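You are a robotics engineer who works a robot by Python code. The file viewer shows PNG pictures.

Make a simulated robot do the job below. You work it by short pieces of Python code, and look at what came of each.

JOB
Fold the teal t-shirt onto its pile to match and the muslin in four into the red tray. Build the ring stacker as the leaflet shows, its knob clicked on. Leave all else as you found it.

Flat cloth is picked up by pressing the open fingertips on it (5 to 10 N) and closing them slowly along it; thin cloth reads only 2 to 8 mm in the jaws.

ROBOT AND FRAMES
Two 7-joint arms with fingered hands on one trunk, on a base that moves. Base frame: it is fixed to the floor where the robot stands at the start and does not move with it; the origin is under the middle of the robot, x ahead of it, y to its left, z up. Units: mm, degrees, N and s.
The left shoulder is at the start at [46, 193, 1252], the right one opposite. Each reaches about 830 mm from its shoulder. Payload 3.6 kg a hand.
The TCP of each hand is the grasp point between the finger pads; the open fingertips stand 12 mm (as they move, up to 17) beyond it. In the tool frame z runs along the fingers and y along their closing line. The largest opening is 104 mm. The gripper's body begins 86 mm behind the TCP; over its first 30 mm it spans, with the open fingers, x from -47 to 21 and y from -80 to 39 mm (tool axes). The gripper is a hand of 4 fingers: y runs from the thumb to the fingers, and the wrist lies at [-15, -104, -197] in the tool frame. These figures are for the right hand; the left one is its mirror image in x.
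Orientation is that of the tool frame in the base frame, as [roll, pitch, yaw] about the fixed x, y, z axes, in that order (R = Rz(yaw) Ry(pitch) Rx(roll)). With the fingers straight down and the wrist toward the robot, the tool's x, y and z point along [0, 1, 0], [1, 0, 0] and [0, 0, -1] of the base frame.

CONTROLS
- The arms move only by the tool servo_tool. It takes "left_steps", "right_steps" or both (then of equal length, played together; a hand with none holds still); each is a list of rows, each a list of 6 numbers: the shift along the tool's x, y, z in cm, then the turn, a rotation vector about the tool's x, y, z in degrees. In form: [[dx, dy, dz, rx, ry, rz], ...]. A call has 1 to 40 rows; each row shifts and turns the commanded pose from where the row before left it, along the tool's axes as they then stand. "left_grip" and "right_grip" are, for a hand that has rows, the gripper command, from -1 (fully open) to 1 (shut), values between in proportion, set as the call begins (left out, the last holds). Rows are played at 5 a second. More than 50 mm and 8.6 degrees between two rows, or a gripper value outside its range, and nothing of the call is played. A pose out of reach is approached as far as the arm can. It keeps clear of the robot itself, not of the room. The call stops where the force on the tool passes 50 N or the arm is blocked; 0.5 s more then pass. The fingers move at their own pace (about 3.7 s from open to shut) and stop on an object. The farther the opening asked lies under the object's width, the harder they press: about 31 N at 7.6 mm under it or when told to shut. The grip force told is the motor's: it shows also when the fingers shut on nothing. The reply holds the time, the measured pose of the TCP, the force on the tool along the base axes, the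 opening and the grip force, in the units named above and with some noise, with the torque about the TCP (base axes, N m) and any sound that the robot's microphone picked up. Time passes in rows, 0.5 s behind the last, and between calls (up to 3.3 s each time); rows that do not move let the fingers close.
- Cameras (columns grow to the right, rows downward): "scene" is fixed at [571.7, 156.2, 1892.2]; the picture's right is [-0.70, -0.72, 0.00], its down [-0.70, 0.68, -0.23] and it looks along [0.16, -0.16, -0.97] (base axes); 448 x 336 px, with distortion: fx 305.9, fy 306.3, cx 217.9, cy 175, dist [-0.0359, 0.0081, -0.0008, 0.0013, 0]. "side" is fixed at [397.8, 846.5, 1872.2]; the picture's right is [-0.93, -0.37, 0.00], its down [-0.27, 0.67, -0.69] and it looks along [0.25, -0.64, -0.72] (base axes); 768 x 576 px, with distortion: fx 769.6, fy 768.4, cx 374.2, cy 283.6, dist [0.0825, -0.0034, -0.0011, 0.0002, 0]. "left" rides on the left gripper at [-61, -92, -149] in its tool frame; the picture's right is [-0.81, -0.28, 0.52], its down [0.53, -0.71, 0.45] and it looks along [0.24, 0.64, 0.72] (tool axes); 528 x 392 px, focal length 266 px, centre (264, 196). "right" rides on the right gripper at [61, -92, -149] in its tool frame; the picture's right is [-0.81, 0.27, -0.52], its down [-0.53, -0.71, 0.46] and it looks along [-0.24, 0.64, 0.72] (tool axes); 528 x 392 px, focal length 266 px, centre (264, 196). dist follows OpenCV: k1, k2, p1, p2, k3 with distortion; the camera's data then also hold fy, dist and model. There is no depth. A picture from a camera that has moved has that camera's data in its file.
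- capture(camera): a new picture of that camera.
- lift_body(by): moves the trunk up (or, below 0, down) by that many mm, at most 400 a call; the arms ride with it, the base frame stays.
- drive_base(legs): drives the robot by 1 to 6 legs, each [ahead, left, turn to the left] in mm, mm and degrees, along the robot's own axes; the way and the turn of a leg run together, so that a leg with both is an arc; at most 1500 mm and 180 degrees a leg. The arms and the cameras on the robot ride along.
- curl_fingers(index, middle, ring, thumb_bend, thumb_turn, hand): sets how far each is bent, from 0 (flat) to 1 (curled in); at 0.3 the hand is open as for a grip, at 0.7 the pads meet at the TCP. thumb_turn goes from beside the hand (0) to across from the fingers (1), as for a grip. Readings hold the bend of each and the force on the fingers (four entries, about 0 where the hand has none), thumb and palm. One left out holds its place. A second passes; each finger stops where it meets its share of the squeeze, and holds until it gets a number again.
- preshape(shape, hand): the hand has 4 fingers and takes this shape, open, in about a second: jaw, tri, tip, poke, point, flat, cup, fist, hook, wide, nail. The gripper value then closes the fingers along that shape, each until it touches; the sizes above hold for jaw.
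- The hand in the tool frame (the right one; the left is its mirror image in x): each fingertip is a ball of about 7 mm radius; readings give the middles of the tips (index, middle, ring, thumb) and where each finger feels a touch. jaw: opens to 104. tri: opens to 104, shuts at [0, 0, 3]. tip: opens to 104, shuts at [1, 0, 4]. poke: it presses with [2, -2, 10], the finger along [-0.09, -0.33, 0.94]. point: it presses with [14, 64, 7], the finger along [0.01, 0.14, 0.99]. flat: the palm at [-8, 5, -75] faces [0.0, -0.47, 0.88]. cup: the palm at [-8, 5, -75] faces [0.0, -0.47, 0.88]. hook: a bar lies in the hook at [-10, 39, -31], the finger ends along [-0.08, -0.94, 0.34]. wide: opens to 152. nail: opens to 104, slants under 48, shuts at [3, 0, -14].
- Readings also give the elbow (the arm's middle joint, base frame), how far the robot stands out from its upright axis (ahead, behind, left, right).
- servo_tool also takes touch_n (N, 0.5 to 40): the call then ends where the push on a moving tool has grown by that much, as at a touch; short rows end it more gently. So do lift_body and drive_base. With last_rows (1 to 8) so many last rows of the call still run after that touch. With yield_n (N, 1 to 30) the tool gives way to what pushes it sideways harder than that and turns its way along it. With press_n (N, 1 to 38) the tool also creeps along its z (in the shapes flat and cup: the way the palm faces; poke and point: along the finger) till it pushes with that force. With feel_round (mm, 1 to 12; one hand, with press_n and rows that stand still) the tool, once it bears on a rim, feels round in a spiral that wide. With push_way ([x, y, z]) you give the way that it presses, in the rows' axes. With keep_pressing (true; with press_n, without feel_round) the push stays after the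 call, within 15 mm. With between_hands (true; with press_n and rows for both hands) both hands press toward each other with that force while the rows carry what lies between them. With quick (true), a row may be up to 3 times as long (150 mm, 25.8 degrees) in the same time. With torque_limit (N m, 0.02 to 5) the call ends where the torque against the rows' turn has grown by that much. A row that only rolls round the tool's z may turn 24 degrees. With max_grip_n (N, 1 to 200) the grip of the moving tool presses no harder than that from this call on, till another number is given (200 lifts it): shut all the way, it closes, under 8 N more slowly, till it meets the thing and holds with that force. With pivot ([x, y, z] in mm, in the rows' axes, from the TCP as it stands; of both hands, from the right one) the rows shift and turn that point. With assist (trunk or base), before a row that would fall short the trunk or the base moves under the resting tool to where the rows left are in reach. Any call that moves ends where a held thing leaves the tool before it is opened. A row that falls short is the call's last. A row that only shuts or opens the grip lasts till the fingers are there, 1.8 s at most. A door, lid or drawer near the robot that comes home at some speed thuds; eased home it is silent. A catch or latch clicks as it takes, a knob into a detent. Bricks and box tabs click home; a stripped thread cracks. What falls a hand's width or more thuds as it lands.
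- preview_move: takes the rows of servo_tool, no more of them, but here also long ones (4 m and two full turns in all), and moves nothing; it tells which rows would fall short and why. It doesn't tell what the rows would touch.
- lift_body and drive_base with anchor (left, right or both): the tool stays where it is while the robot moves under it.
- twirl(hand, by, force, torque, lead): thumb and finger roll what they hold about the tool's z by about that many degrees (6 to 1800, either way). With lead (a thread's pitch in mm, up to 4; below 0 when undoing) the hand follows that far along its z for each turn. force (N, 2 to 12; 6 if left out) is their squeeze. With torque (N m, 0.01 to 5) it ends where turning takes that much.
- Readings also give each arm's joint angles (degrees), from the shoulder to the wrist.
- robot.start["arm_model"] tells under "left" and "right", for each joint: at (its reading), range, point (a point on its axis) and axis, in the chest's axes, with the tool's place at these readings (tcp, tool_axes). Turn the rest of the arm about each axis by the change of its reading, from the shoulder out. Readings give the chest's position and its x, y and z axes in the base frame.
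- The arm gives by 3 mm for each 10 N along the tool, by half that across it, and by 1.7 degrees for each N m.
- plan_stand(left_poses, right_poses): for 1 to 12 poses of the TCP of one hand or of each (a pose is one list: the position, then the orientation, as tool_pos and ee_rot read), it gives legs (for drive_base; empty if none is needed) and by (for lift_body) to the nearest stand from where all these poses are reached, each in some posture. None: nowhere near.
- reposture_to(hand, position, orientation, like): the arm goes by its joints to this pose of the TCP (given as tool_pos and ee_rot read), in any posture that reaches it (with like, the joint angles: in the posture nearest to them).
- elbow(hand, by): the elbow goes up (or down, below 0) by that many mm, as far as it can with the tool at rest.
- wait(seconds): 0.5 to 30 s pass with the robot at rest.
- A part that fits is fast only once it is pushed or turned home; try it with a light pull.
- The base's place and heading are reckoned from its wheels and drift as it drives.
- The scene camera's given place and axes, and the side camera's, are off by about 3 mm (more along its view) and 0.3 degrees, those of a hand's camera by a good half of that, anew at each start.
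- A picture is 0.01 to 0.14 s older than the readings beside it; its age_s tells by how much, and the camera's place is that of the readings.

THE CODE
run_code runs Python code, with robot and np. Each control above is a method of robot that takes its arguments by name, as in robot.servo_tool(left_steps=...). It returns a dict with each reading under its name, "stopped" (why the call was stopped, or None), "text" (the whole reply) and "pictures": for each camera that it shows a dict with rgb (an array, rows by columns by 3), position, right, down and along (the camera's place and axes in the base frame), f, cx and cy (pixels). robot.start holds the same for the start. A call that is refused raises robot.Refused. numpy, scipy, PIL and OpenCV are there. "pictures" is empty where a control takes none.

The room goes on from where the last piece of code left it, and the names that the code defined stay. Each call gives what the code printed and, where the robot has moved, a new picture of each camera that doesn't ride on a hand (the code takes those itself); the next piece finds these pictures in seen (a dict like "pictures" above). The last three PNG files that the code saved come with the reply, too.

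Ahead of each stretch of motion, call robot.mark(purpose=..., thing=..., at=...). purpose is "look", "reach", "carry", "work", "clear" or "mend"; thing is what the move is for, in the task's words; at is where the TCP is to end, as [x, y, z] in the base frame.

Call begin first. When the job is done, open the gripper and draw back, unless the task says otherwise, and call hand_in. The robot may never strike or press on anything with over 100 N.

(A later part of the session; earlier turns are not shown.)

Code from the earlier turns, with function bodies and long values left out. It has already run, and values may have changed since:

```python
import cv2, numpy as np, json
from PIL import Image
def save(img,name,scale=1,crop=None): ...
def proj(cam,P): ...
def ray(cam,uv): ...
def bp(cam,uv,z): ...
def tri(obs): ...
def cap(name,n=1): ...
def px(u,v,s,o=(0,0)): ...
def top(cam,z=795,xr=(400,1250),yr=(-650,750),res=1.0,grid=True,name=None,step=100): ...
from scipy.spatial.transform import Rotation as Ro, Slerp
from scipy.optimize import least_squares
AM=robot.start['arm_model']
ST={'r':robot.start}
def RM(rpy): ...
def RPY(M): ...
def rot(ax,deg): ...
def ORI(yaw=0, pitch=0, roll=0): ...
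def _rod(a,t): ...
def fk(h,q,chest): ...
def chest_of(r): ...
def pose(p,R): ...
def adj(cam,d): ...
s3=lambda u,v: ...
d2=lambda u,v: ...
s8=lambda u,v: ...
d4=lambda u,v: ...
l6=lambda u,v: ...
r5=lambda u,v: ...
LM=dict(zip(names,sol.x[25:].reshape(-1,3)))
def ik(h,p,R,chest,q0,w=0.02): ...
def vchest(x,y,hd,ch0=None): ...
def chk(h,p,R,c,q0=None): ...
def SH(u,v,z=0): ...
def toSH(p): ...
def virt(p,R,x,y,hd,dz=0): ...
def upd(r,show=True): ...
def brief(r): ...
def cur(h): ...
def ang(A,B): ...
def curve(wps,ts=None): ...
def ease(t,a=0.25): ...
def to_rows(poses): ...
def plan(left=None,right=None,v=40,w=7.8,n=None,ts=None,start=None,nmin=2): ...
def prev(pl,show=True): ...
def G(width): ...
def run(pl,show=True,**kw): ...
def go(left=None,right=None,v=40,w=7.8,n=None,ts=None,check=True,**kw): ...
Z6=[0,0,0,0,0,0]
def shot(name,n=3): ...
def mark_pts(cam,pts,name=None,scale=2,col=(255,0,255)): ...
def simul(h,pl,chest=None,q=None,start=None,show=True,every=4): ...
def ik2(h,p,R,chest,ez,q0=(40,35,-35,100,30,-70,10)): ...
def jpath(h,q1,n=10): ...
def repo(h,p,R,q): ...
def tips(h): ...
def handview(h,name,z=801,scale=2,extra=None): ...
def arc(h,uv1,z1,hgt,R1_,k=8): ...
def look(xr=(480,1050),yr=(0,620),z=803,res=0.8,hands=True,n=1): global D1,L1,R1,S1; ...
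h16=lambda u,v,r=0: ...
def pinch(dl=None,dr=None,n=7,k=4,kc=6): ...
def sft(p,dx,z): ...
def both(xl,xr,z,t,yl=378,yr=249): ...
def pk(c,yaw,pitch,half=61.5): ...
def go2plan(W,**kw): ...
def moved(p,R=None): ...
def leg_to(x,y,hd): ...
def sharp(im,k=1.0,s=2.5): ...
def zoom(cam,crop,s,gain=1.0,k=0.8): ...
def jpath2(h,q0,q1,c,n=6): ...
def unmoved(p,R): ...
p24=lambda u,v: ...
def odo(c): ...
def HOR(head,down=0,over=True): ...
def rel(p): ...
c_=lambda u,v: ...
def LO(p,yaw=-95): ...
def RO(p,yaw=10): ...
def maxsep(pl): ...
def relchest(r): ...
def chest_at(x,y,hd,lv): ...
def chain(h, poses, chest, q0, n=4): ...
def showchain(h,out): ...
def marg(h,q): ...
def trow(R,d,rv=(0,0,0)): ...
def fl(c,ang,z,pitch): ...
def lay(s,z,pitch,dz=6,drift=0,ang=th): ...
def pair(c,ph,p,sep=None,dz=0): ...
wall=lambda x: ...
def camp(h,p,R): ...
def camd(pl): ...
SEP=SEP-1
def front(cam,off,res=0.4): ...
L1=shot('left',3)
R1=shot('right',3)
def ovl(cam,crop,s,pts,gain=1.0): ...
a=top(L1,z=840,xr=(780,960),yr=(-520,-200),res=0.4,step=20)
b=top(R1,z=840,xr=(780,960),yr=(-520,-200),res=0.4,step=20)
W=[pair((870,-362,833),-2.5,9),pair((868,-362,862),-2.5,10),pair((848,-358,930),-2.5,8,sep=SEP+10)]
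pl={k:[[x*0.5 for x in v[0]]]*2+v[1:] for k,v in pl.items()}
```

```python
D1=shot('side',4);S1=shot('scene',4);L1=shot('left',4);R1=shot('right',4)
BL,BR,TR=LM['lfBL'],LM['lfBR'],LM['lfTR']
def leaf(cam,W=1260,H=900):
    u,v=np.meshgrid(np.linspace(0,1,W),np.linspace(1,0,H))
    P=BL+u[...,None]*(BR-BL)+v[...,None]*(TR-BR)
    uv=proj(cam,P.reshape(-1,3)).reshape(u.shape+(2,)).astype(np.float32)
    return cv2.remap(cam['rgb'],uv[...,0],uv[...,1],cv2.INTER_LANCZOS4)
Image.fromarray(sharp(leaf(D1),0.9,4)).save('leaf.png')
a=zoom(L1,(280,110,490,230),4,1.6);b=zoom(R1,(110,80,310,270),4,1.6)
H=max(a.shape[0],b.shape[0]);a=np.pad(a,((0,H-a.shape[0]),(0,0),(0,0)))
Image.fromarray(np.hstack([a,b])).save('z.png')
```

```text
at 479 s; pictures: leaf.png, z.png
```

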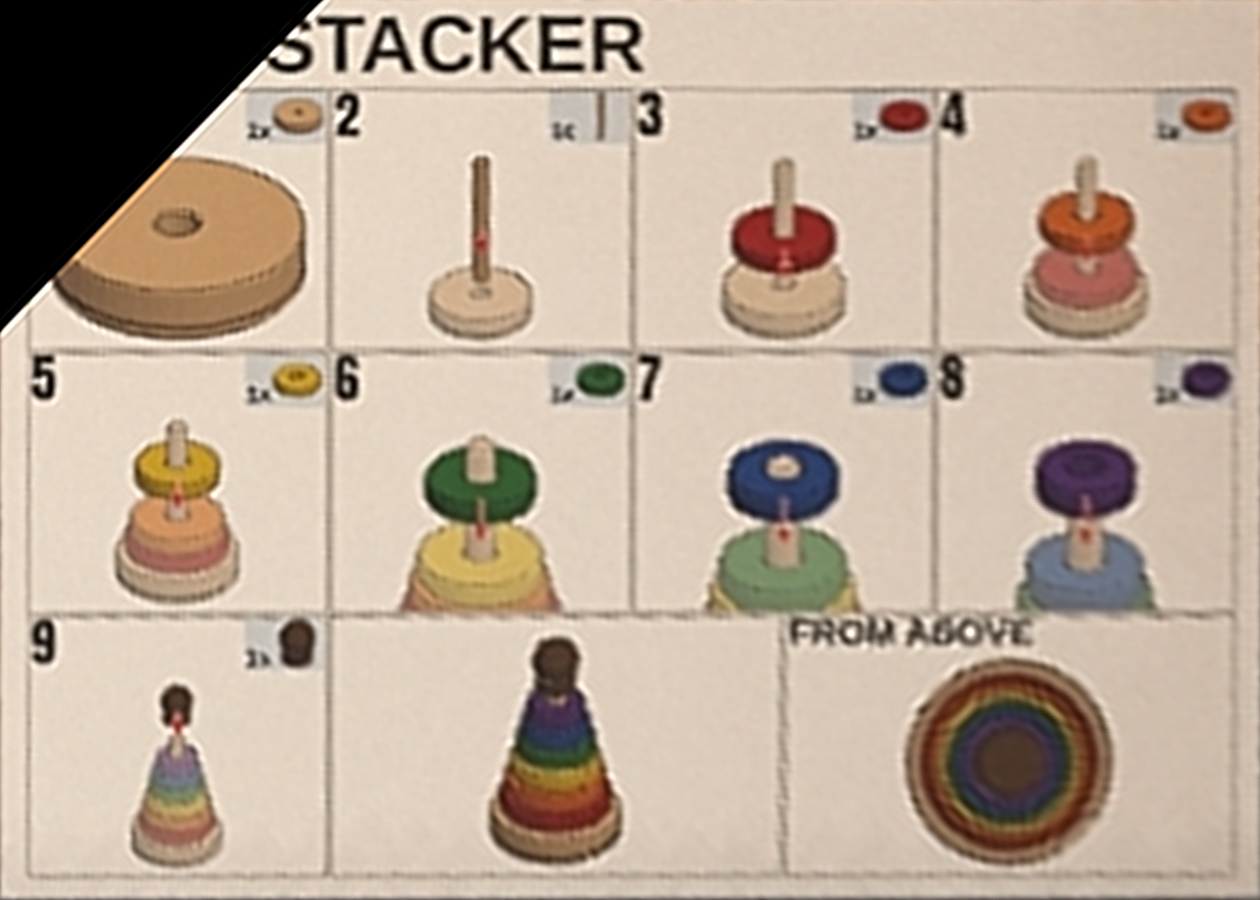

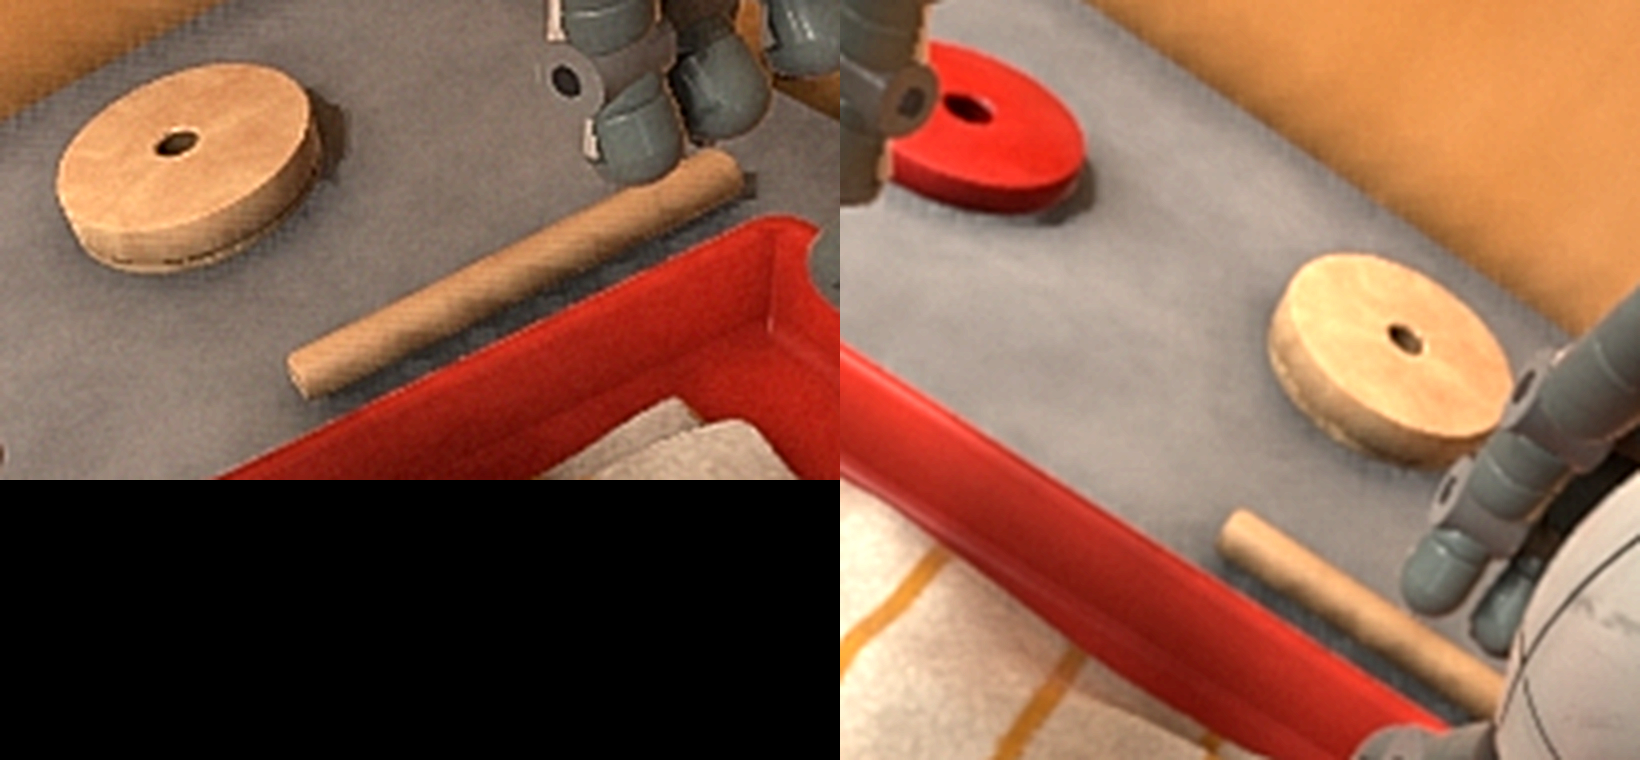

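```python
def tv(cam,z,c,h=70,res=0.2,step=10,g=1.5):
    return np.clip(top(cam,z=z,xr=(c[0]-h,c[0]+h),yr=(c[1]-h,c[1]+h),res=res,step=step)*g,0,255).astype(np.uint8)
Image.fromarray(np.hstack([tv(L1,824,(1076,-402),step=20),tv(R1,824,(1076,-402),step=20),tv(D1,824,(1076,-402),step=20,g=1.2)])).save('t2.png')
ims=[np.clip(top(c,z=807.5,xr=(915,975),yr=(-540,-360),res=0.2,step=10)*g,0,255).astype(np.uint8) for c,g in((L1,1.6),(R1,1.5),(S1,1.2),(D1,1.2))]
Image.fromarray(np.vstack([np.hstack(ims[:2]),np.hstack(ims[2:])])).save('t3.png')
```

```text
at 479 s; pictures: t3.png
```

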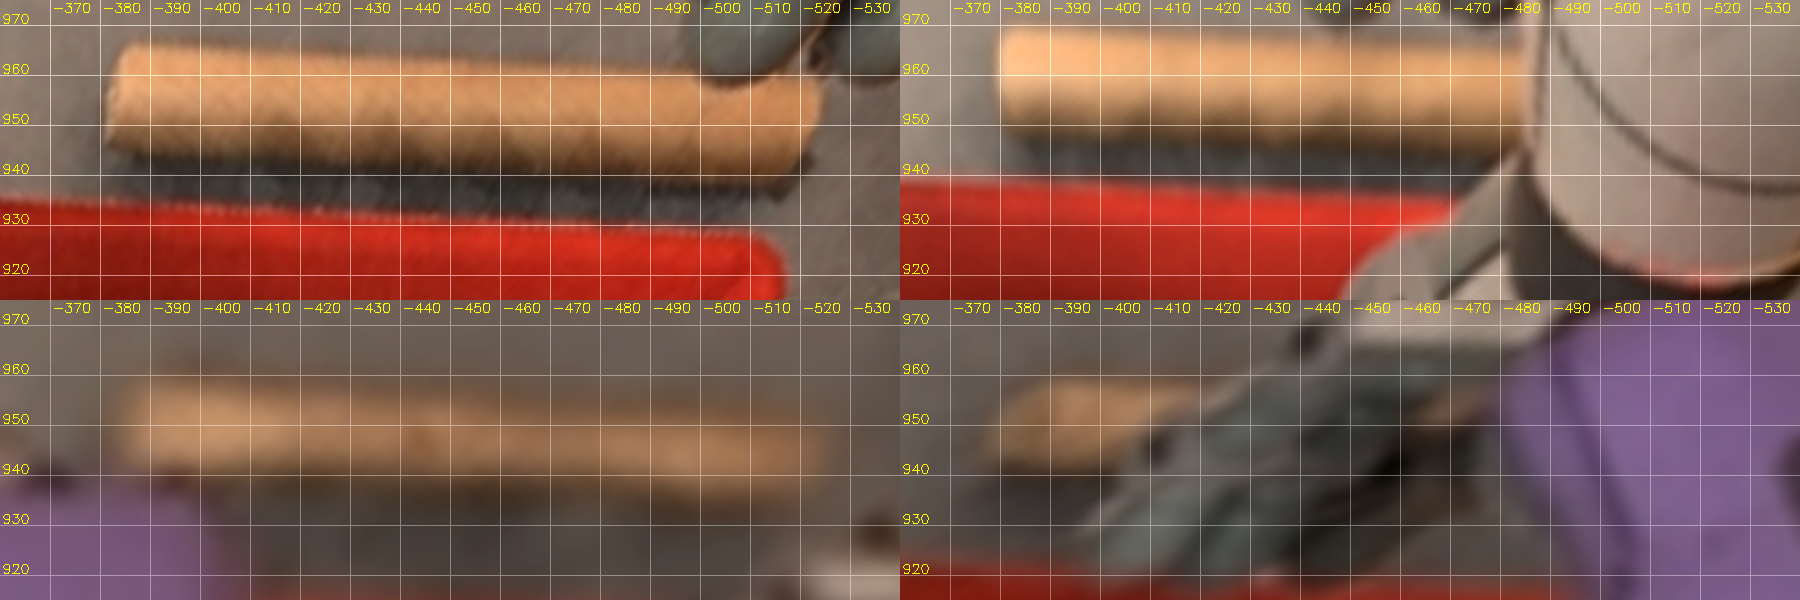

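```python
ch=chest_of(ST['r']);print(ch[0],ch[1].round(2));print({h:np.array(AM[h]['range']).round().tolist() for h in AM})
# waist rim: fit a circle in the robot's sagittal frame to rim points of the side picture
bx,by,bh=ST['r']['robot x, y, heading'];M=rot([0,0,1],bh)
Image.fromarray(zoom(D1,(470,230,768,576),3,1.2)).save('z.png')
Image.fromarray(zoom(S1,(240,180,448,336),5,1.2)).save('z2.png')
for n,a,b in [('thumb disc',(449,441),(905,220)),('thumb tip',(464,440),(948,245))]:
    P,e=tri([(L1,h16(*a)),(R1,h16(*b,1))]);p,R=cur('left');print(n,(R.T@(P-p)).round(),e)
print(ST['r']['left_fingertips'])
```

```text
[ 327.6  -68.6 1272.2] [[ 0.82  0.52  0.25]
 [-0.5   0.85 -0.15]
 [-0.29  0.    0.96]]
{'left': [[-66.0, 170.0], [-23.0, 147.0], [-147.0, 147.0], [2.0, 144.0], [-164.0, 164.0], [-115.0, 115.0], [-172.0, 172.0]], 'right': [[-66.0, 170.0], [-23.0, 147.0], [-147.0, 147.0], [2.0, 144.0], [-164.0, 164.0], [-115.0, 115.0], [-172.0, 172.0]]}
thumb disc [-10. -31. -19.] [0.9 0.9]
thumb tip [ -8. -22.   2.] [2.7 2.7]
[[-6.1, 17.6, 4.0], [11.2, 17.7, 2.9], [27.9, 19.2, 0.0], [-0.3, -19.9, 2.8]]
at 479 s; pictures: z.png, z2.png
```

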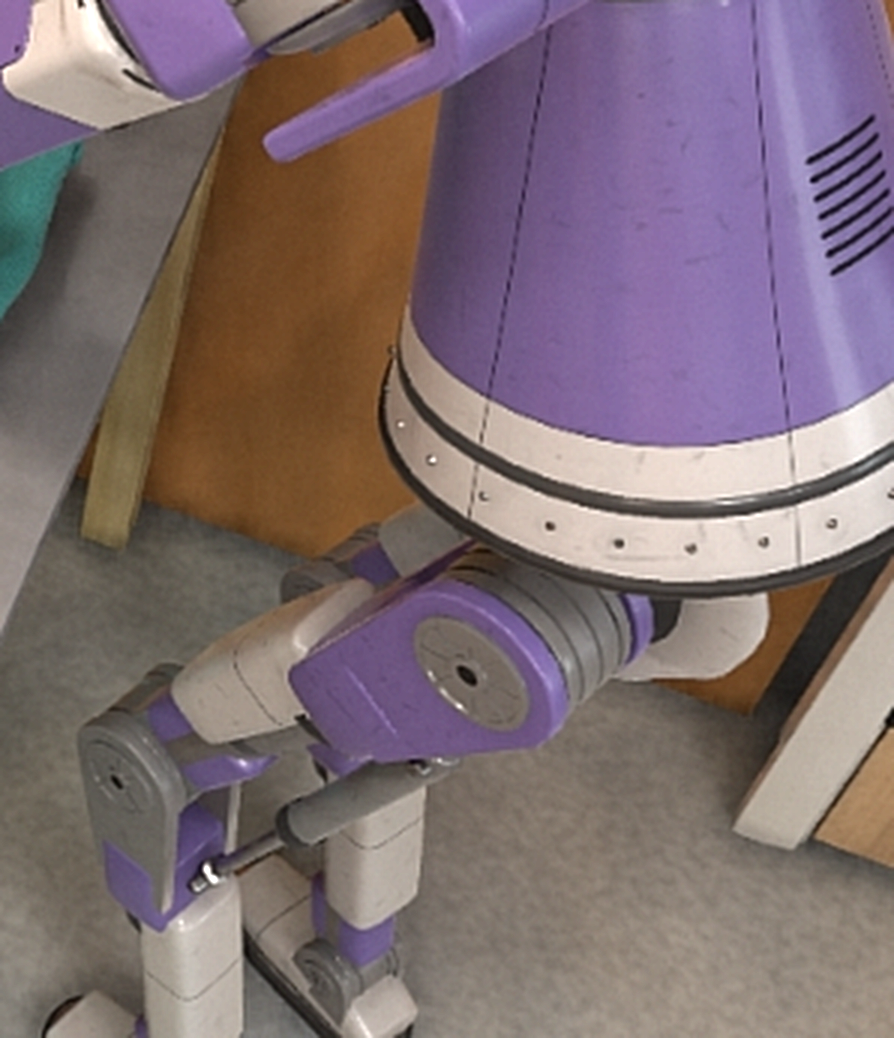

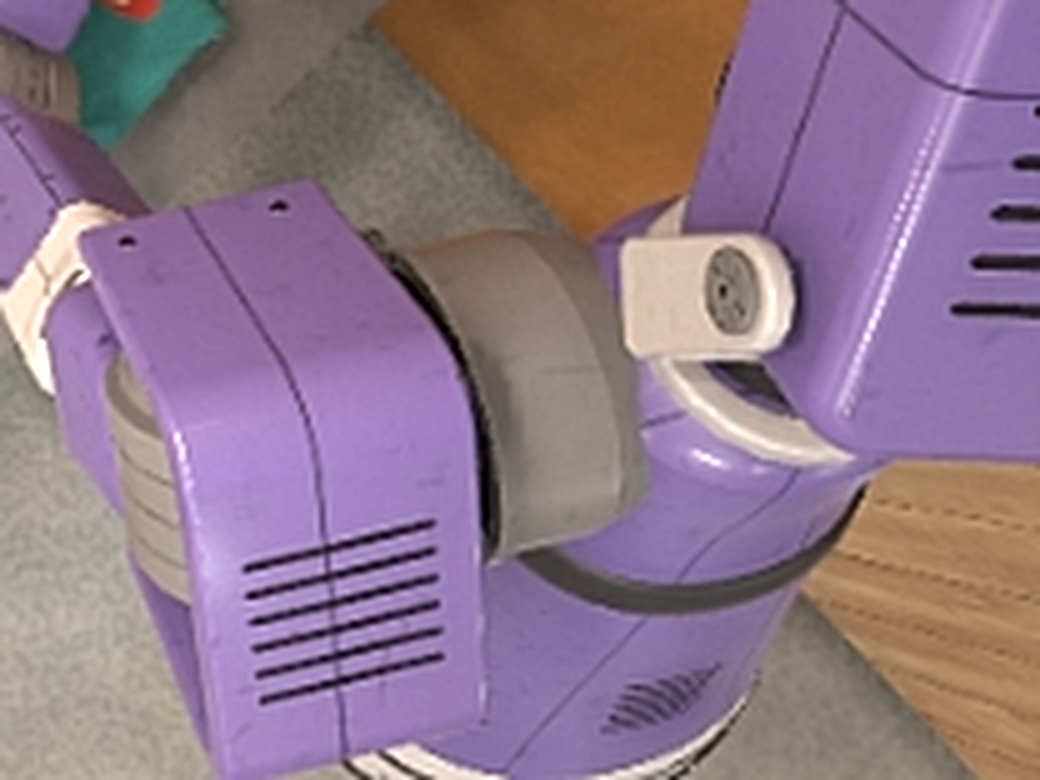

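```python
obs=[(D1,(470+u/3,230+v/3)) for u,v in [(380,410),(400,470),(470,535),(600,585),(700,597),(800,588),(890,558)]]+[(S1,(240+u/5,180+v/5)) for u,v in [(345,762),(757,705),(690,775)]]
def res(x):
    out=[]
    for cam,uv in obs:
        d=ray(cam,uv);d=d[1] if isinstance(d,tuple) else d
        o=ch[1].T@(cam['position']-ch[0]);dd=ch[1].T@np.array(d).ravel();t=(-x[0]-o[2])/dd[2];p=o+t*dd
        out.append(np.hypot(p[0]-x[1],p[1])-x[2])
    return out
s=least_squares(res,[400,0,150]);print(s.x.round(),np.round(s.fun))
h_,c_,r_=s.x
for lv in ('hi','mid','lo'):
    c=chest_at(0,0,0,lv);print(lv,'rim front',(c[0]+c[1]@[c_+r_,0,-h_]).round(),'shoulder',fk('right',np.zeros(7),c)[2][1].round())
print('now',M.T@(ch[0]+ch[1]@[c_+r_,0,-h_]-[bx,by,0]))
for n,uv in [('hip',(470+467/3,230+675/3)),('knee',(470+117/3,230+780/3)),('thigh top',(470+320/3,230+585/3)),('knee top',(470+160/3,230+668/3))]:
    d=np.array(ray(D1,uv)).ravel()[-3:];o=M.T@(D1['position']-[bx,by,0]);dd=M.T@d
    for yy in (100,160): print(n,yy,(o+dd*(yy-o[1])/dd[1]).round())
```

```text
[345. -26. 142.] [-4.  0.  3.  3.  2. -1. -4. -1.  8. -5.]
hi rim front [ 51.   0. 948.] shoulder [  13. -193. 1305.]
mid rim front [ 22.   0. 895.] shoulder [  45. -193. 1252.]
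lo rim front [ -8.   0. 814.] shoulder [  73. -193. 1163.]
now [ 28.20879817  -1.08262953 907.86239089]
hip 100 [-113.  100.  791.]
hip 160 [-137.  160.  881.]
knee 100 [ 80. 100. 395.]
knee 160 [ 40. 160. 519.]
thigh top 100 [-18. 100. 759.]
thigh top 160 [-50. 160. 853.]
knee top 100 [ 69. 100. 556.]
knee top 160 [ 30. 160. 667.]
at 479 s; pictures: none, as the robot has not moved
```

```python
rgR=np.array(AM['right']['range'])
def ik3(p,R,chest,q0,ey=None,h='right'):
    # keep the elbow off the wall and over the table, joints off their limits
    def f(q):
        pp,RR,pts=fk(h,q,chest);el=pts[3]
        return np.r_[pp-p,np.degrees(Ro.from_matrix(RR@R.T).as_rotvec())*3,0.05*min(0,el[1]-wall(el[0])-150),0.05*min(0,el[2]-980),0.002*(q-np.array(q0))]
    s=least_squares(f,np.clip(q0,rgR[:,0]+1,rgR[:,1]-1),bounds=(rgR[:,0],rgR[:,1]),max_nfev=60)
    el=fk(h,s.x,chest)[2][3]
    return s.x,np.linalg.norm(s.fun[:6]),el
HS=lambda psi: rot([0,0,1],psi)@np.array([[0,0,1],[0,-1,0],[1,0,0.]])   # tool x up, z ahead, y to the right
print(np.linalg.det(HS(0)))
T={'post':((955,-412,812),[ORI(-2.5,-6)]),'insert':((1072,-405,925),[HS(20)]),'stack_lo':((1072,-405,875),[ORI(y) for y in(-10,10)]),'stack_hi':((1072,-405,985),[ORI(y) for y in(-10,10)]),
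'red':((1057,-221,812),[ORI(y) for y in (0,15)]),'blue':((1096,-89,812),[ORI(y) for y in (10,20,30)]),'green':((940,38,812),[ORI(y) for y in (30,45,60)]),'purple':((715,102,812),[ORI(y) for y in (30,60,80)]),
'orange':((553,-337,812),[ORI(y) for y in (-30,0,30)]),'yellow':((560,-468,812),[ORI(y) for y in (-40,-20,0)]),'knob':((552,-240,835),[ORI(y) for y in (-30,0,30)])}
for st in [(425,-130,0),(405,-130,10),(390,-140,18)]:
    c=chest_at(*st,'mid');print(st,'shoulder',fk('right',np.zeros(7),c)[2][1].round())
    for n,(p,Rs) in T.items():
        q0=[-30,10,0,125,0,-30,0] if n in('orange','yellow','knob') else [55,5,-20,60,30,-50,0]
        o=[ik3(np.array(p,float),R,c,q0) for R in Rs]
        print('  ',n,' | '.join('e%d m%d q%s el%s'%(e,marg('right',q),q.round().astype(int).tolist(),el.round().astype(int).tolist()) for q,e,el in sorted(o,key=lambda t:t[1]*5-marg('right',t[0]))[:2]))
```

```text
1.0
(425, -130, 0) shoulder [ 470. -323. 1252.]
   post e0 m36 q[36, 13, 4, 87, 13, -74, -2] el[587, -396, 971]
   insert e0 m38 q[33, 15, -11, 74, 95, 24, 13] el[568, -398, 964]
   stack_lo e0 m37 q[57, 15, -8, 66, 10, -67, 11] el[680, -398, 1032] | e0 m36 q[59, 14, 0, 62, 22, -67, -18] el[687, -398, 1039]
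   stack_hi e0 m31 q[66, 14, 2, 72, 19, -84, -15] el[710, -399, 1066] | e0 m30 q[64, 15, -5, 76, 9, -84, 10] el[705, -399, 1059]
   red e0 m28 q[57, 6, -25, 59, 17, -56, 4] el[682, -343, 1023] | e0 m26 q[56, 4, -26, 61, 4, -59, 24] el[679, -330, 1019]
   blue e8 m-13 q[82, -14, -67, 11, 38, -33, 28] el[738, -220, 1126] | e8 m-13 q[82, -13, -63, 11, 47, -31, 8] el[741, -229, 1126]
   green e0 m15 q[60, -7, -56, 60, 25, -54, 7] el[683, -261, 1031] | e0 m15 q[63, -7, -55, 55, 41, -52, -16] el[695, -261, 1043]
   purple e0 m14 q[45, -8, -83, 91, -6, -80, 57] el[607, -250, 980] | e0 m0 q[12, -23, -43, 93, -8, -68, -23] el[457, -182, 972]
   orange e0 m2 q[-48, 9, 16, 141, 46, -47, -47] el[198, -377, 1106] | e0 m0 q[-53, 7, 5, 143, 4, -35, 5] el[185, -361, 1128]
   yellow e0 m10 q[-46, 7, 34, 133, 52, -42, -28] el[202, -377, 1100] | e0 m6 q[-48, 8, 26, 137, 20, -38, 13] el[195, -377, 1112]
   knob e0 m2 q[-56, -16, -25, 142, -58, -42, 48] el[191, -225, 1149] | e8 m0 q[-48, 12, -25, 144, -42, -45, 37] el[196, -377, 1110]
(405, -130, 10) shoulder [ 483. -312. 1252.]
   post e0 m40 q[31, 18, 14, 90, 15, -74, -1] el[587, -396, 969]
   insert e0 m16 q[35, -7, 35, 77, -66, 7, 142] el[584, -273, 958]
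   stack_lo e0 m45 q[52, 22, 1, 70, 11, -68, 12] el[681, -398, 1025] | e0 m40 q[54, 22, 8, 66, 24, -68, -17] el[688, -398, 1032]
   stack_hi e0 m29 q[61, 23, 10, 76, 22, -85, -15] el[713, -399, 1059] | e0 m29 q[59, 23, 4, 80, 11, -86, 10] el[708, -399, 1053]
   red e0 m37 q[53, 15, -18, 65, 19, -57, 5] el[684, -349, 1015] | e0 m34 q[52, 11, -17, 66, 4, -61, 24] el[679, -331, 1009]
   blue e0 m0 q[75, -3, -34, 24, 12, -42, 24] el[744, -233, 1098] | e0 m-2 q[76, -2, -30, 22, 21, -40, 5] el[747, -237, 1101]
   green e0 m21 q[57, -2, -37, 62, 32, -58, -20] el[682, -249, 1019] | e0 m20 q[54, -2, -39, 67, 19, -58, 1] el[670, -249, 1009]
   purple e0 m27 q[47, 4, -71, 97, 13, -67, 26] el[634, -281, 980] | e0 m27 q[47, 4, -65, 93, 29, -64, -3] el[634, -281, 980]
   orange e0 m3 q[-51, 1, 21, 140, 50, -44, -49] el[205, -377, 1123] | e0 m1 q[-56, 0, 9, 143, 4, -31, 8] el[193, -367, 1145]
   yellow e0 m12 q[-49, 0, 39, 132, 56, -39, -30] el[208, -378, 1116] | e0 m7 q[-52, 0, 31, 136, 22, -34, 14] el[202, -377, 1129]
   knob e0 m1 q[-55, -19, -22, 143, -59, -45, 55] el[194, -248, 1149] | e9 m0 q[-52, 5, -20, 144, -44, -41, 41] el[202, -377, 1129]
(390, -140, 18) shoulder [ 492. -309. 1252.]
   post e0 m40 q[27, 19, 23, 92, 16, -75, -1] el[588, -397, 967]
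   insert e0 m16 q[35, -6, 45, 79, -77, 8, 151] el[587, -264, 957]
   stack_lo e0 m45 q[47, 26, 10, 74, 11, -70, 11] el[682, -398, 1019] | e0 m43 q[49, 26, 17, 69, 24, -69, -17] el[689, -398, 1025]
   stack_hi e0 m28 q[56, 28, 18, 79, 22, -87, -15] el[716, -399, 1052] | e0 m27 q[54, 28, 12, 83, 11, -87, 10] el[711, -399, 1047]
   red e0 m42 q[49, 19, -10, 68, 18, -59, 6] el[684, -350, 1008] | e0 m39 q[48, 16, -10, 70, 5, -62, 24] el[680, -334, 1003]
   blue e0 m10 q[70, 5, -24, 35, 7, -48, 24] el[741, -243, 1074] | e0 m9 q[70, 6, -23, 34, 17, -45, 8] el[744, -250, 1076]
   green e0 m27 q[55, 5, -33, 65, 32, -59, -18] el[688, -257, 1014] | e0 m25 q[52, 2, -31, 70, 17, -60, 1] el[670, -249, 1002]
   purple e0 m31 q[46, 9, -66, 98, 12, -68, 28] el[645, -282, 980] | e0 m31 q[46, 9, -59, 95, 28, -64, -1] el[645, -284, 980]
   orange e0 m4 q[-53, -6, 23, 140, 52, -41, -51] el[210, -378, 1134] | e0 m1 q[-58, -7, 10, 142, 3, -28, 10] el[200, -369, 1156]
   yellow e0 m12 q[-51, -7, 41, 131, 58, -37, -32] el[213, -378, 1127] | e0 m8 q[-54, -7, 33, 136, 23, -32, 14] el[208, -377, 1140]
   knob e0 m1 q[-55, -21, -22, 143, -62, -49, 61] el[199, -277, 1146] | e8 m0 q[-55, -3, -17, 144, -45, -39, 43] el[208, -378, 1140]
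at 479 s; pictures: none, as the robot has not moved
```

```python
bx,by,bh=ST['r']['robot x, y, heading'];ch=chest_of(ST['r'])
park=(rel((350,380,1000)),ORI(bh+5,28,0));print(park[0].round())
pL,RL=cur('left')
pl=plan(left=[(pL+[-10,90,45],ORI(-10,17,-6)),park],v=48,w=8)
simul('left',pl,every=3);print(prev(pl))
nb=(402,-132,9);leg=leg_to(*nb);print(leg)
q=np.array(ST['r']['right_joint angles']);p,R=cur('right')
for s in np.linspace(0,1,9)[1:]:
    th=leg[2]*s;d=rot([0,0,1],bh+th/2)@np.array([leg[0]*s,leg[1]*s,0])*np.sinc(np.radians(th)/2/np.pi)
    M=rot([0,0,1],th);c=(M@(ch[0]-[bx,by,0])+[bx,by,0]+d,M@ch[1])
    q,e=ik('right',p,R,c,q);el=fk('right',q,c)[2][3];print((np.array([bx,by,0])+d).round(),q.round(),round(e,1),el.round(),round(el[1]-wall(el[0])))
qA=q;chA=c
```

```text
[ 809.   84. 1000.]
l 0 [ 850. -281.  933.] [ 50.  14. -41.  96. -10. -85.  68.] 0.0 [ 630.   38. 1019.]
l 3 [ 839. -178.  977.] [ 40.  33. -36. 122.  -4. -87.  62.] 0.0 [ 633.  150. 1025.]
l 6 [823. -42. 995.] [  9.  64. -14. 139.   2. -66.  72.] 0.0 [ 596.  319. 1121.]
l 9 [ 810.   75. 1000.] [-44.  52.  38. 139.  11. -33.  54.] 0.0 [ 456.  381. 1160.]
l 10 [ 809.   84. 1000.] [-46.  51.  41. 139.  12. -30.  53.] 0.0 [ 448.  383. 1166.]
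rows 11 every row is in reach
True
[104.85691017717419, -56.46833113764969, 40.4]
[320. -70.   0.] [ 56.  16. -25.  74.  42. -59. -11.] 0.0 [ 427. -420. 1048.] 117
[329. -82.   0.] [ 50.  21. -21.  84.  40. -61.  -6.] 0.0 [ 428. -439. 1034.] 98
[339. -93.   0.] [ 43.  26. -17.  93.  39. -62.  -2.] 0.0 [ 429. -457. 1024.] 80
[ 350. -103.    0.] [ 35.  31. -11. 100.  39. -63.   2.] 0.0 [ 430. -474. 1018.] 63
[ 362. -112.    0.] [ 27.  34.  -4. 108.  38. -63.   6.] 0.0 [ 432. -489. 1016.] 48
[ 375. -120.    0.] [ 17.  36.   4. 114.  38. -63.   9.] 0.0 [ 433. -501. 1016.] 36
[ 388. -126.    0.] [  6.  36.  14. 120.  38. -63.  10.] 0.0 [ 433. -508. 1018.] 29
[ 402. -132.    0.] [ -4.  34.  23. 125.  38. -62.  10.] 0.0 [ 432. -508. 1021.] 29
at 479 s; pictures: scene, side
```

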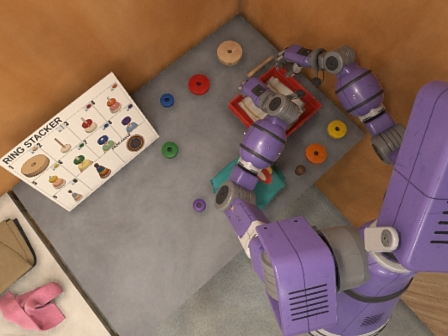

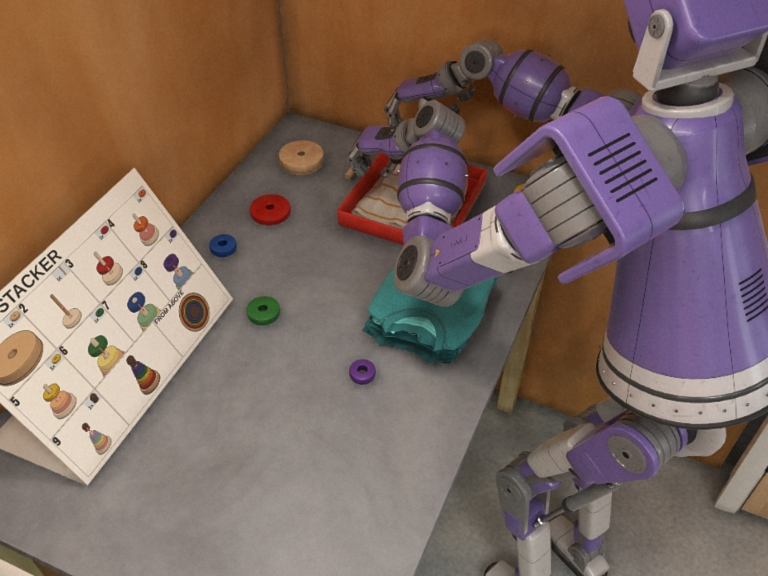

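```python
park=(rel((440,400,965)),ORI(bh+15,22,0));print(park[0].round())
pl=plan(left=[(pL+[10,110,35],ORI(-8,15,-5)),park],v=48,w=8)
simul('left',pl,every=3)
robot.mark(purpose='clear',thing='muslin',at=[float(v) for v in park[0].round()])
if prev(pl):
    r=run(pl)
    S1=shot('scene',4);D1=shot('side',4)
    Image.fromarray(np.hstack([np.clip(top(c,z=812,xr=(640,940),yr=(-520,-210),res=0.35,step=50)*1.25,0,255).astype(np.uint8) for c in (S1,D1)])).save('t1.png')
```

```text
[896.  54. 965.]
l 0 [ 852. -280.  932.] [ 50.  14. -41.  96. -10. -85.  68.] 0.0 [ 631.   38. 1019.]
l 3 [ 863. -166.  964.] [ 41.  33. -34. 117.  -2. -86.  62.] 0.0 [ 637.  149. 1028.]
l 6 [882. -28. 965.] [ 18.  59. -17. 126.   7. -66.  66.] 0.0 [ 607.  294. 1098.]
l 9 [896.  54. 965.] [-12.  68.   9. 124.   9. -47.  67.] 0.0 [ 570.  350. 1153.]
rows 10 every row is in reach
t 481.5 stopped: None
  l [896.3, 53.3, 965.1] [158.1, 0.1, 73.3] F [-0.7, -1.1, 0.1] w 24.1 gf 0.2 q [-15, 74, 8, 124, 6, -46, 76] elb [586.0, 353.0, 1182.0]
  r [845.1, -427.4, 927.7] [169.1, -5.0, 94.4] F [-0.8, -0.4, -0.5] w 23.2 gf 0.1 q [63, 9, -28, 63, 44, -56, -17] elb [428.0, -400.0, 1067.0]
  * left joints allow a turn about the tool's z of : [30.0, -260.0]
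at 481 s; pictures: scene, side, t1.png
```

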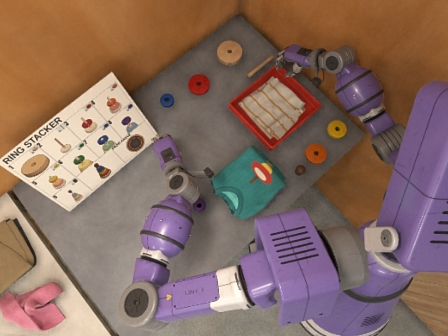

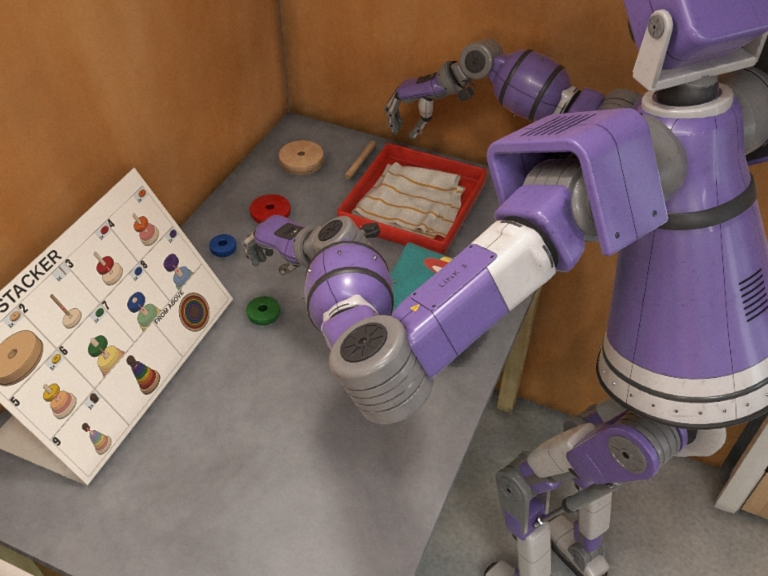

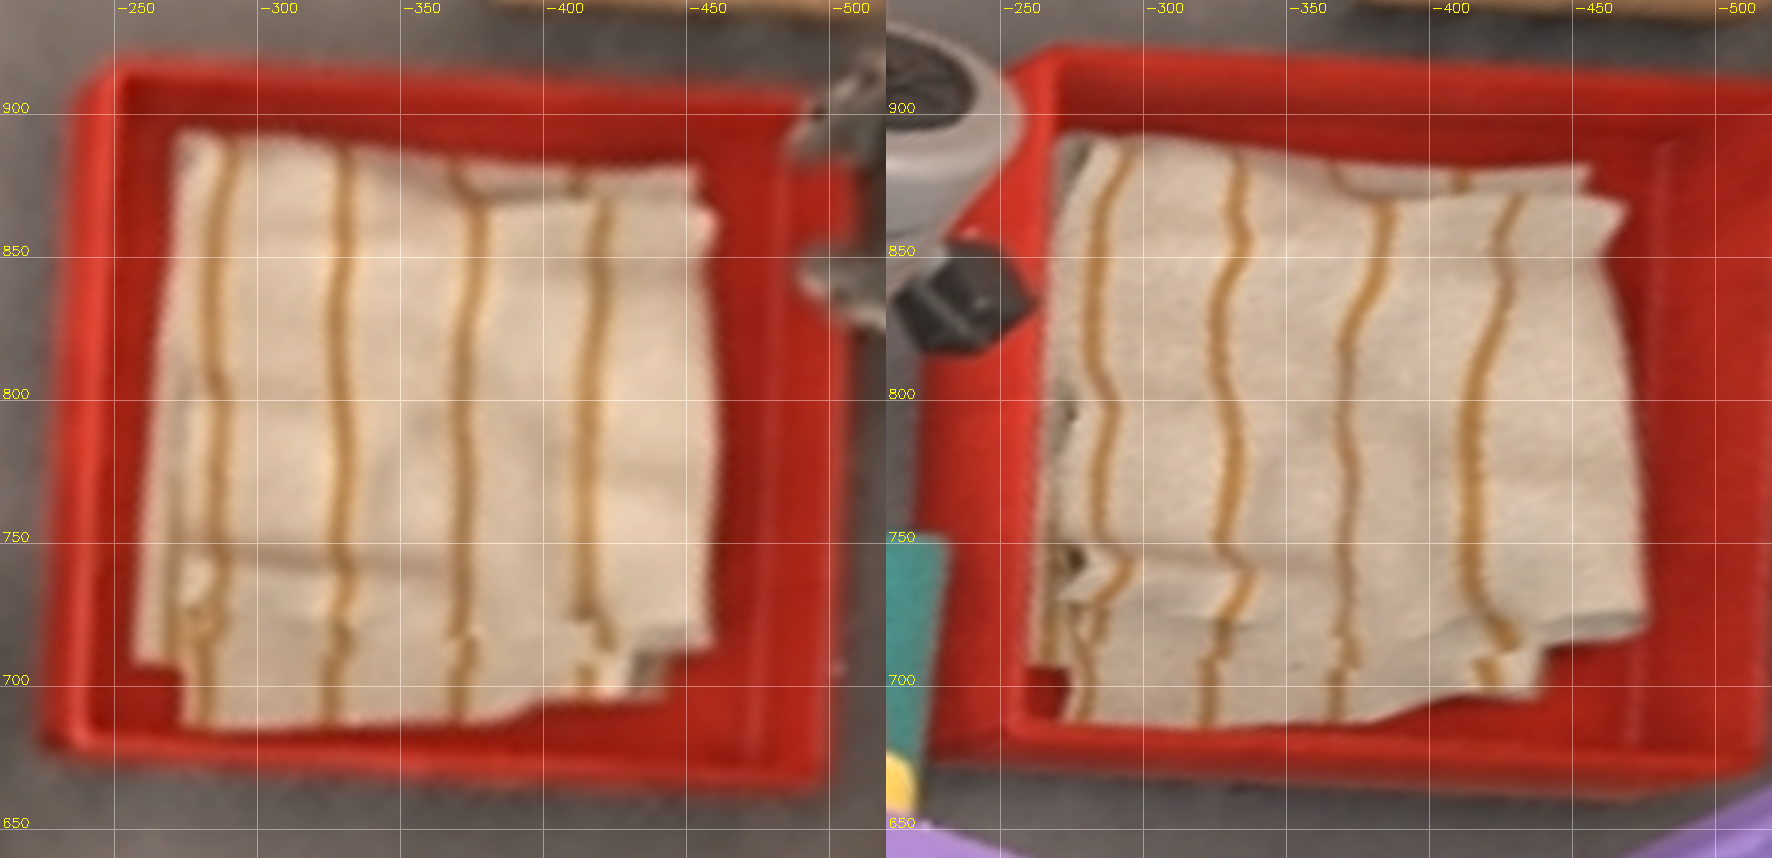

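```python
pR,RR=cur('right')
pl=plan(right=[((790,-350,912),ORI(0,6,2)),((748,-294,875),ORI(-2.5,2,0)),((745,-290,852),ORI(-2.5,1,0))],v=40)
simul('right',pl,every=2)
robot.mark(purpose='mend',thing='muslin (draw its top layer out to the corners)',at=[745,-290,826])
Rprev=shot('right',2)
if prev(pl):
    r=run(pl,right_grip=G(26))
    R1=shot('right',4);Image.fromarray(zoom(R1,(0,0,528,392),3,1.4)).save('h.png')
    Image.fromarray(np.hstack([np.clip(top(R1,z=z,xr=(680,860),yr=(-400,-220),res=0.25,step=20)*1.4,0,255).astype(np.uint8) for z in (818,)]+[np.clip(top(D1,z=818,xr=(680,860),yr=(-400,-220),res=0.25,step=20)*1.3,0,255).astype(np.uint8)])).save('t2.png')
```

```text
r 0 [ 840. -420.  928.] [ 61.  10. -28.  66.  42. -58. -15.] 0.0 [ 424. -398. 1062.]
r 2 [ 807. -373.  919.] [ 54.  10. -31.  82.  31. -64.  -2.] 0.0 [ 397. -383. 1032.]
r 4 [ 767. -320.  899.] [ 46.   9. -35.  94.  20. -71.   8.] 0.0 [ 372. -358. 1005.]
r 6 [ 746. -291.  861.] [ 41.   7. -38.  95.  13. -71.  12.] 0.0 [ 357. -339.  990.]
r 7 [ 745. -290.  852.] [ 40.   7. -39.  94.  13. -70.  12.] 0.0 [ 355. -337.  989.]
rows 8 every row is in reach
t 483.4 stopped: None
  l [896.6, 53.7, 964.9] [158.2, 0.0, 73.4] F [-1.0, -1.2, 0.0] w 24.1 gf 0.0 q [-14, 74, 8, 124, 6, -46, 76] elb [586.0, 352.0, 1182.0]
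  r [744.3, -290.3, 852.1] [179.1, 0.4, 87.9] F [-0.5, 0.2, -0.2] w 26.3 gf 0.0 q [46, 13, -47, 94, 17, -68, 20] elb [359.0, -369.0, 1003.0]
  * right joints allow a turn about the tool's z of : [90.0, -110.0]
at 483 s; pictures: scene, side, h.png, t2.png
```

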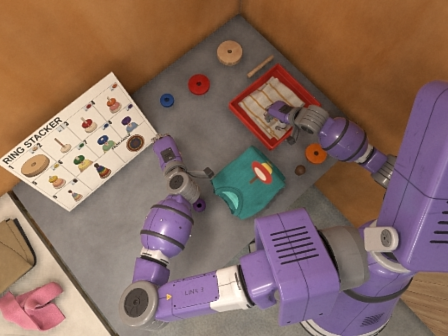

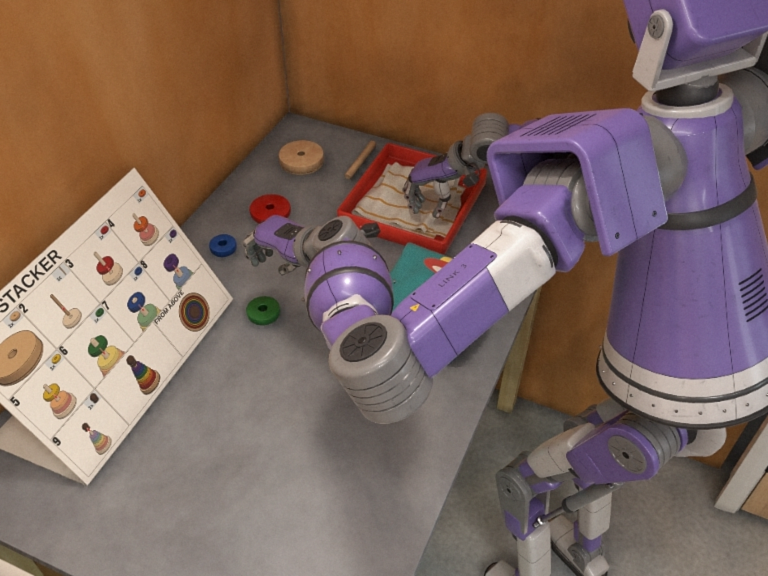

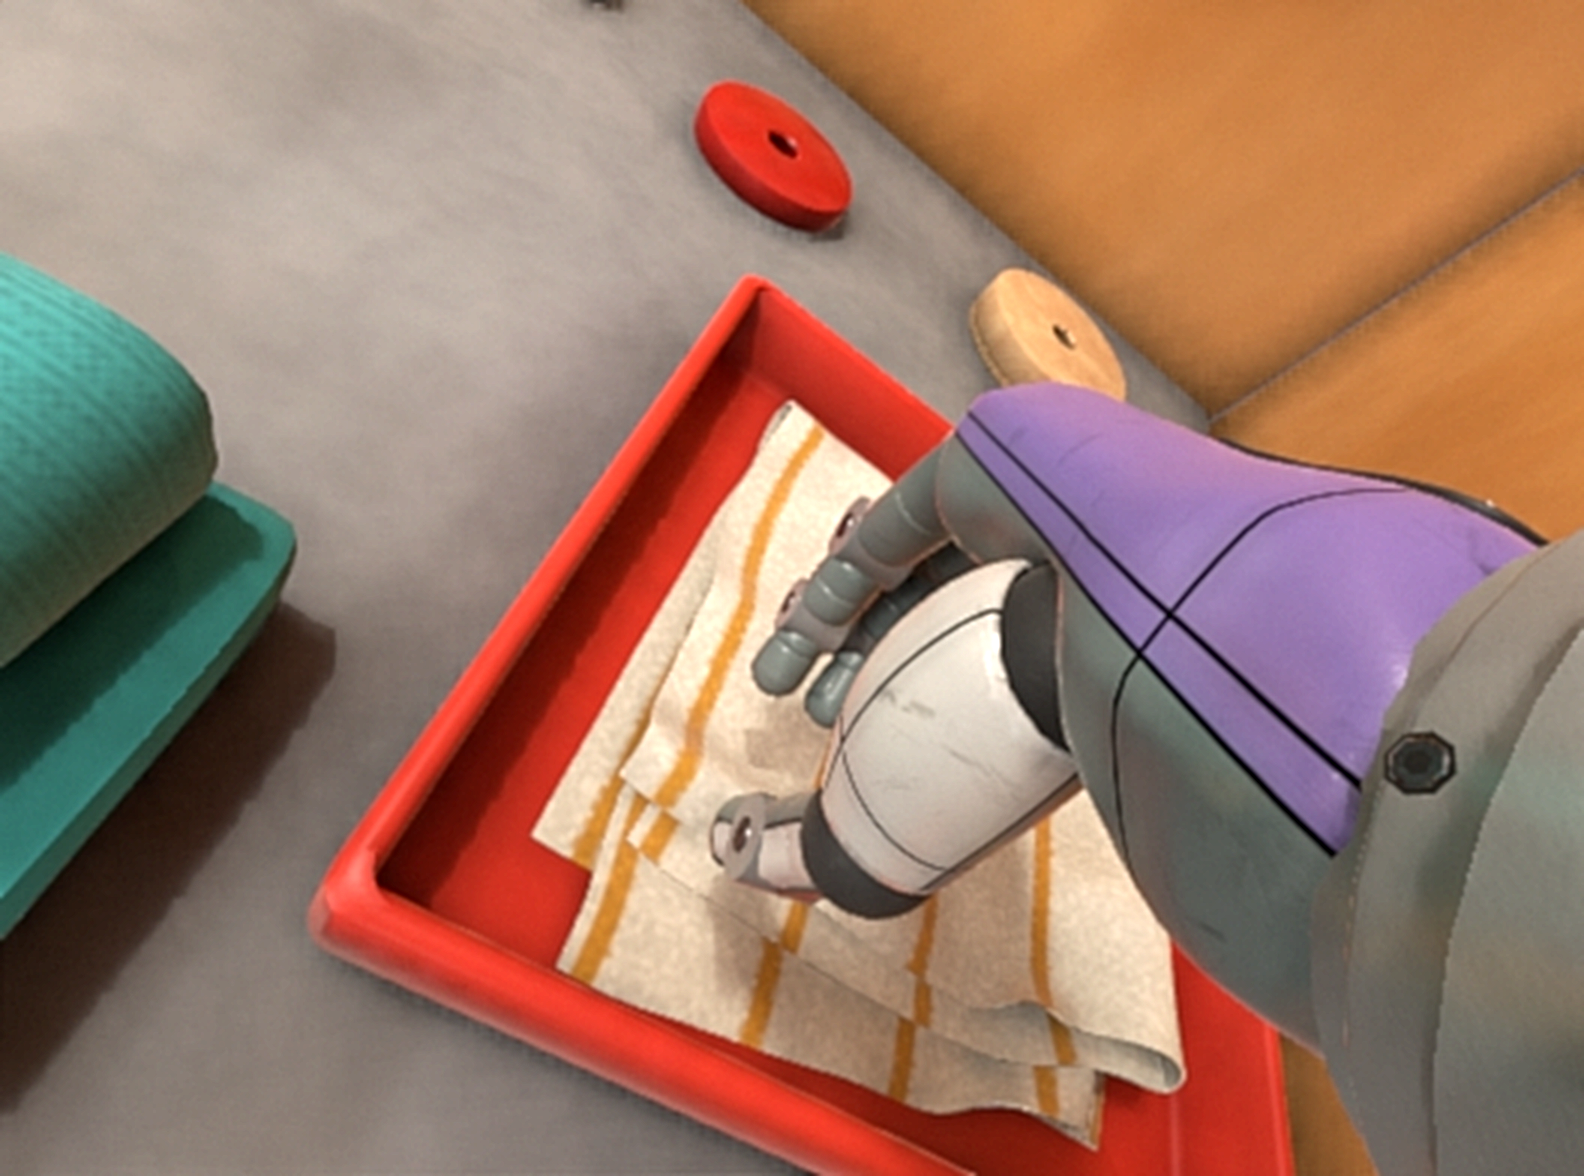

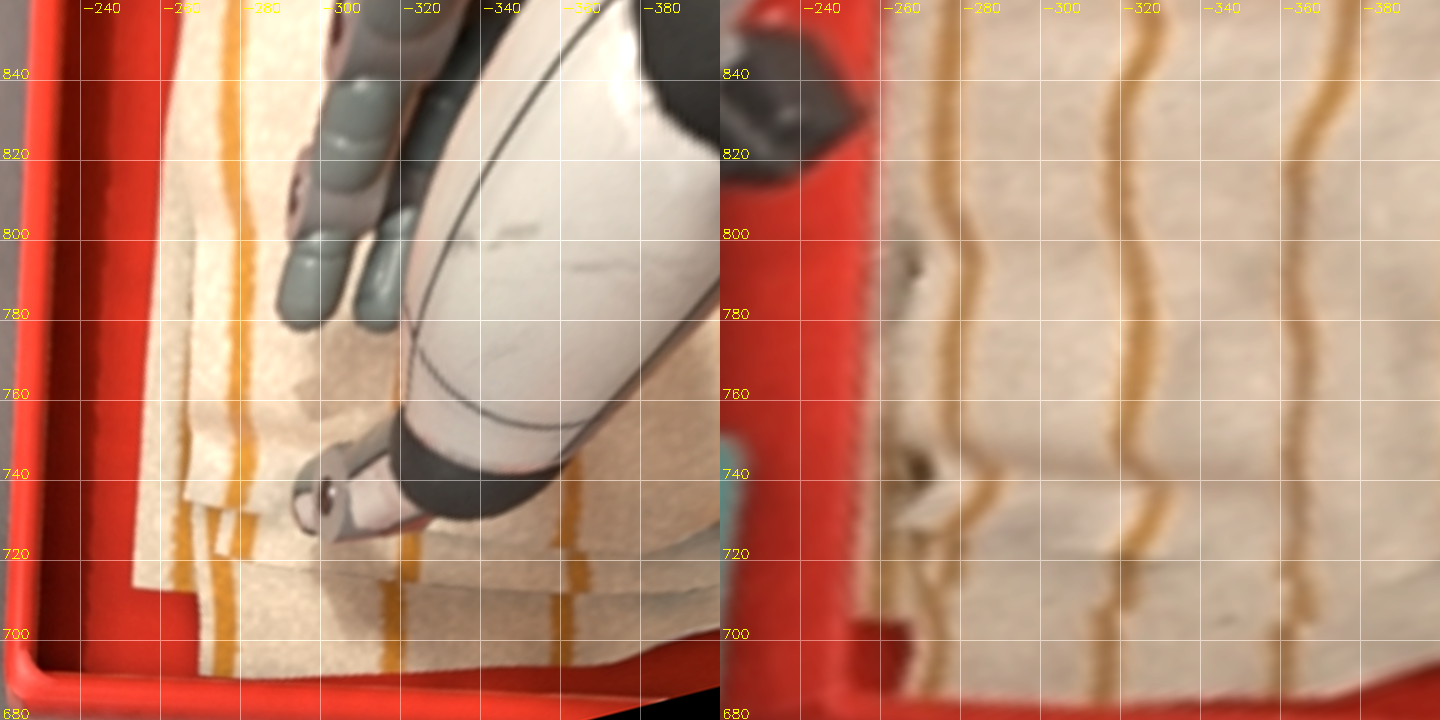

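```python
pl=plan(right=[((745,-289,828.5),ORI(-2.5,1,0))],v=12)
r=run(pl)
R2=shot('right',2)
if not r['stopped'] and ST['r']['right_wrist_force'][2]<2.0:
    r=upd(robot.servo_tool(right_steps=[Z6]*3,right_grip=1))
R1=shot('right',3);D1=shot('side',3)
Image.fromarray(np.hstack([zoom(c,(130,160,330,360),4,1.3) for c in (R2,R1)])).save('h.png')
Image.fromarray(zoom(D1,(370,150,490,260),8,1.3)).save('z.png')
```

```text
t 484.6 stopped: None
  l [896.6, 53.7, 964.8] [158.2, 0.0, 73.4] F [-0.9, -1.1, 0.0] w 24.1 gf 0.0 q [-14, 74, 8, 124, 6, -46, 76] elb [586.0, 352.0, 1182.0]
  r [744.8, -289.3, 827.9] [179.2, -0.3, 87.4] F [-0.6, 0.0, -0.2] w 26.3 gf 0.1 q [44, 12, -47, 90, 16, -64, 20] elb [355.0, -363.0, 999.0]
  * right joints allow a turn about the tool's z of : [80.0, -100.0]
t 486.9 stopped: None
  l [896.6, 53.7, 964.8] [158.2, 0.0, 73.4] F [-1.4, -1.0, 0.0] w 24.1 gf 0.0 q [-14, 74, 8, 124, 6, -46, 76] elb [586.0, 352.0, 1182.0]
  r [744.6, -289.1, 827.8] [179.1, -0.2, 87.4] F [-0.5, 0.0, -0.3] w 0.0 gf 24.9 q [44, 12, -47, 90, 16, -64, 20] elb [355.0, -363.0, 999.0]
  * left_mean force : [-1.08, -1.05, 0.06]
  * right_mean force : [-0.61, -0.03, -0.16]
  * right joints allow a turn about the tool's z of : [80.0, -100.0]
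at 487 s; pictures: scene, side, h.png, z.png
```

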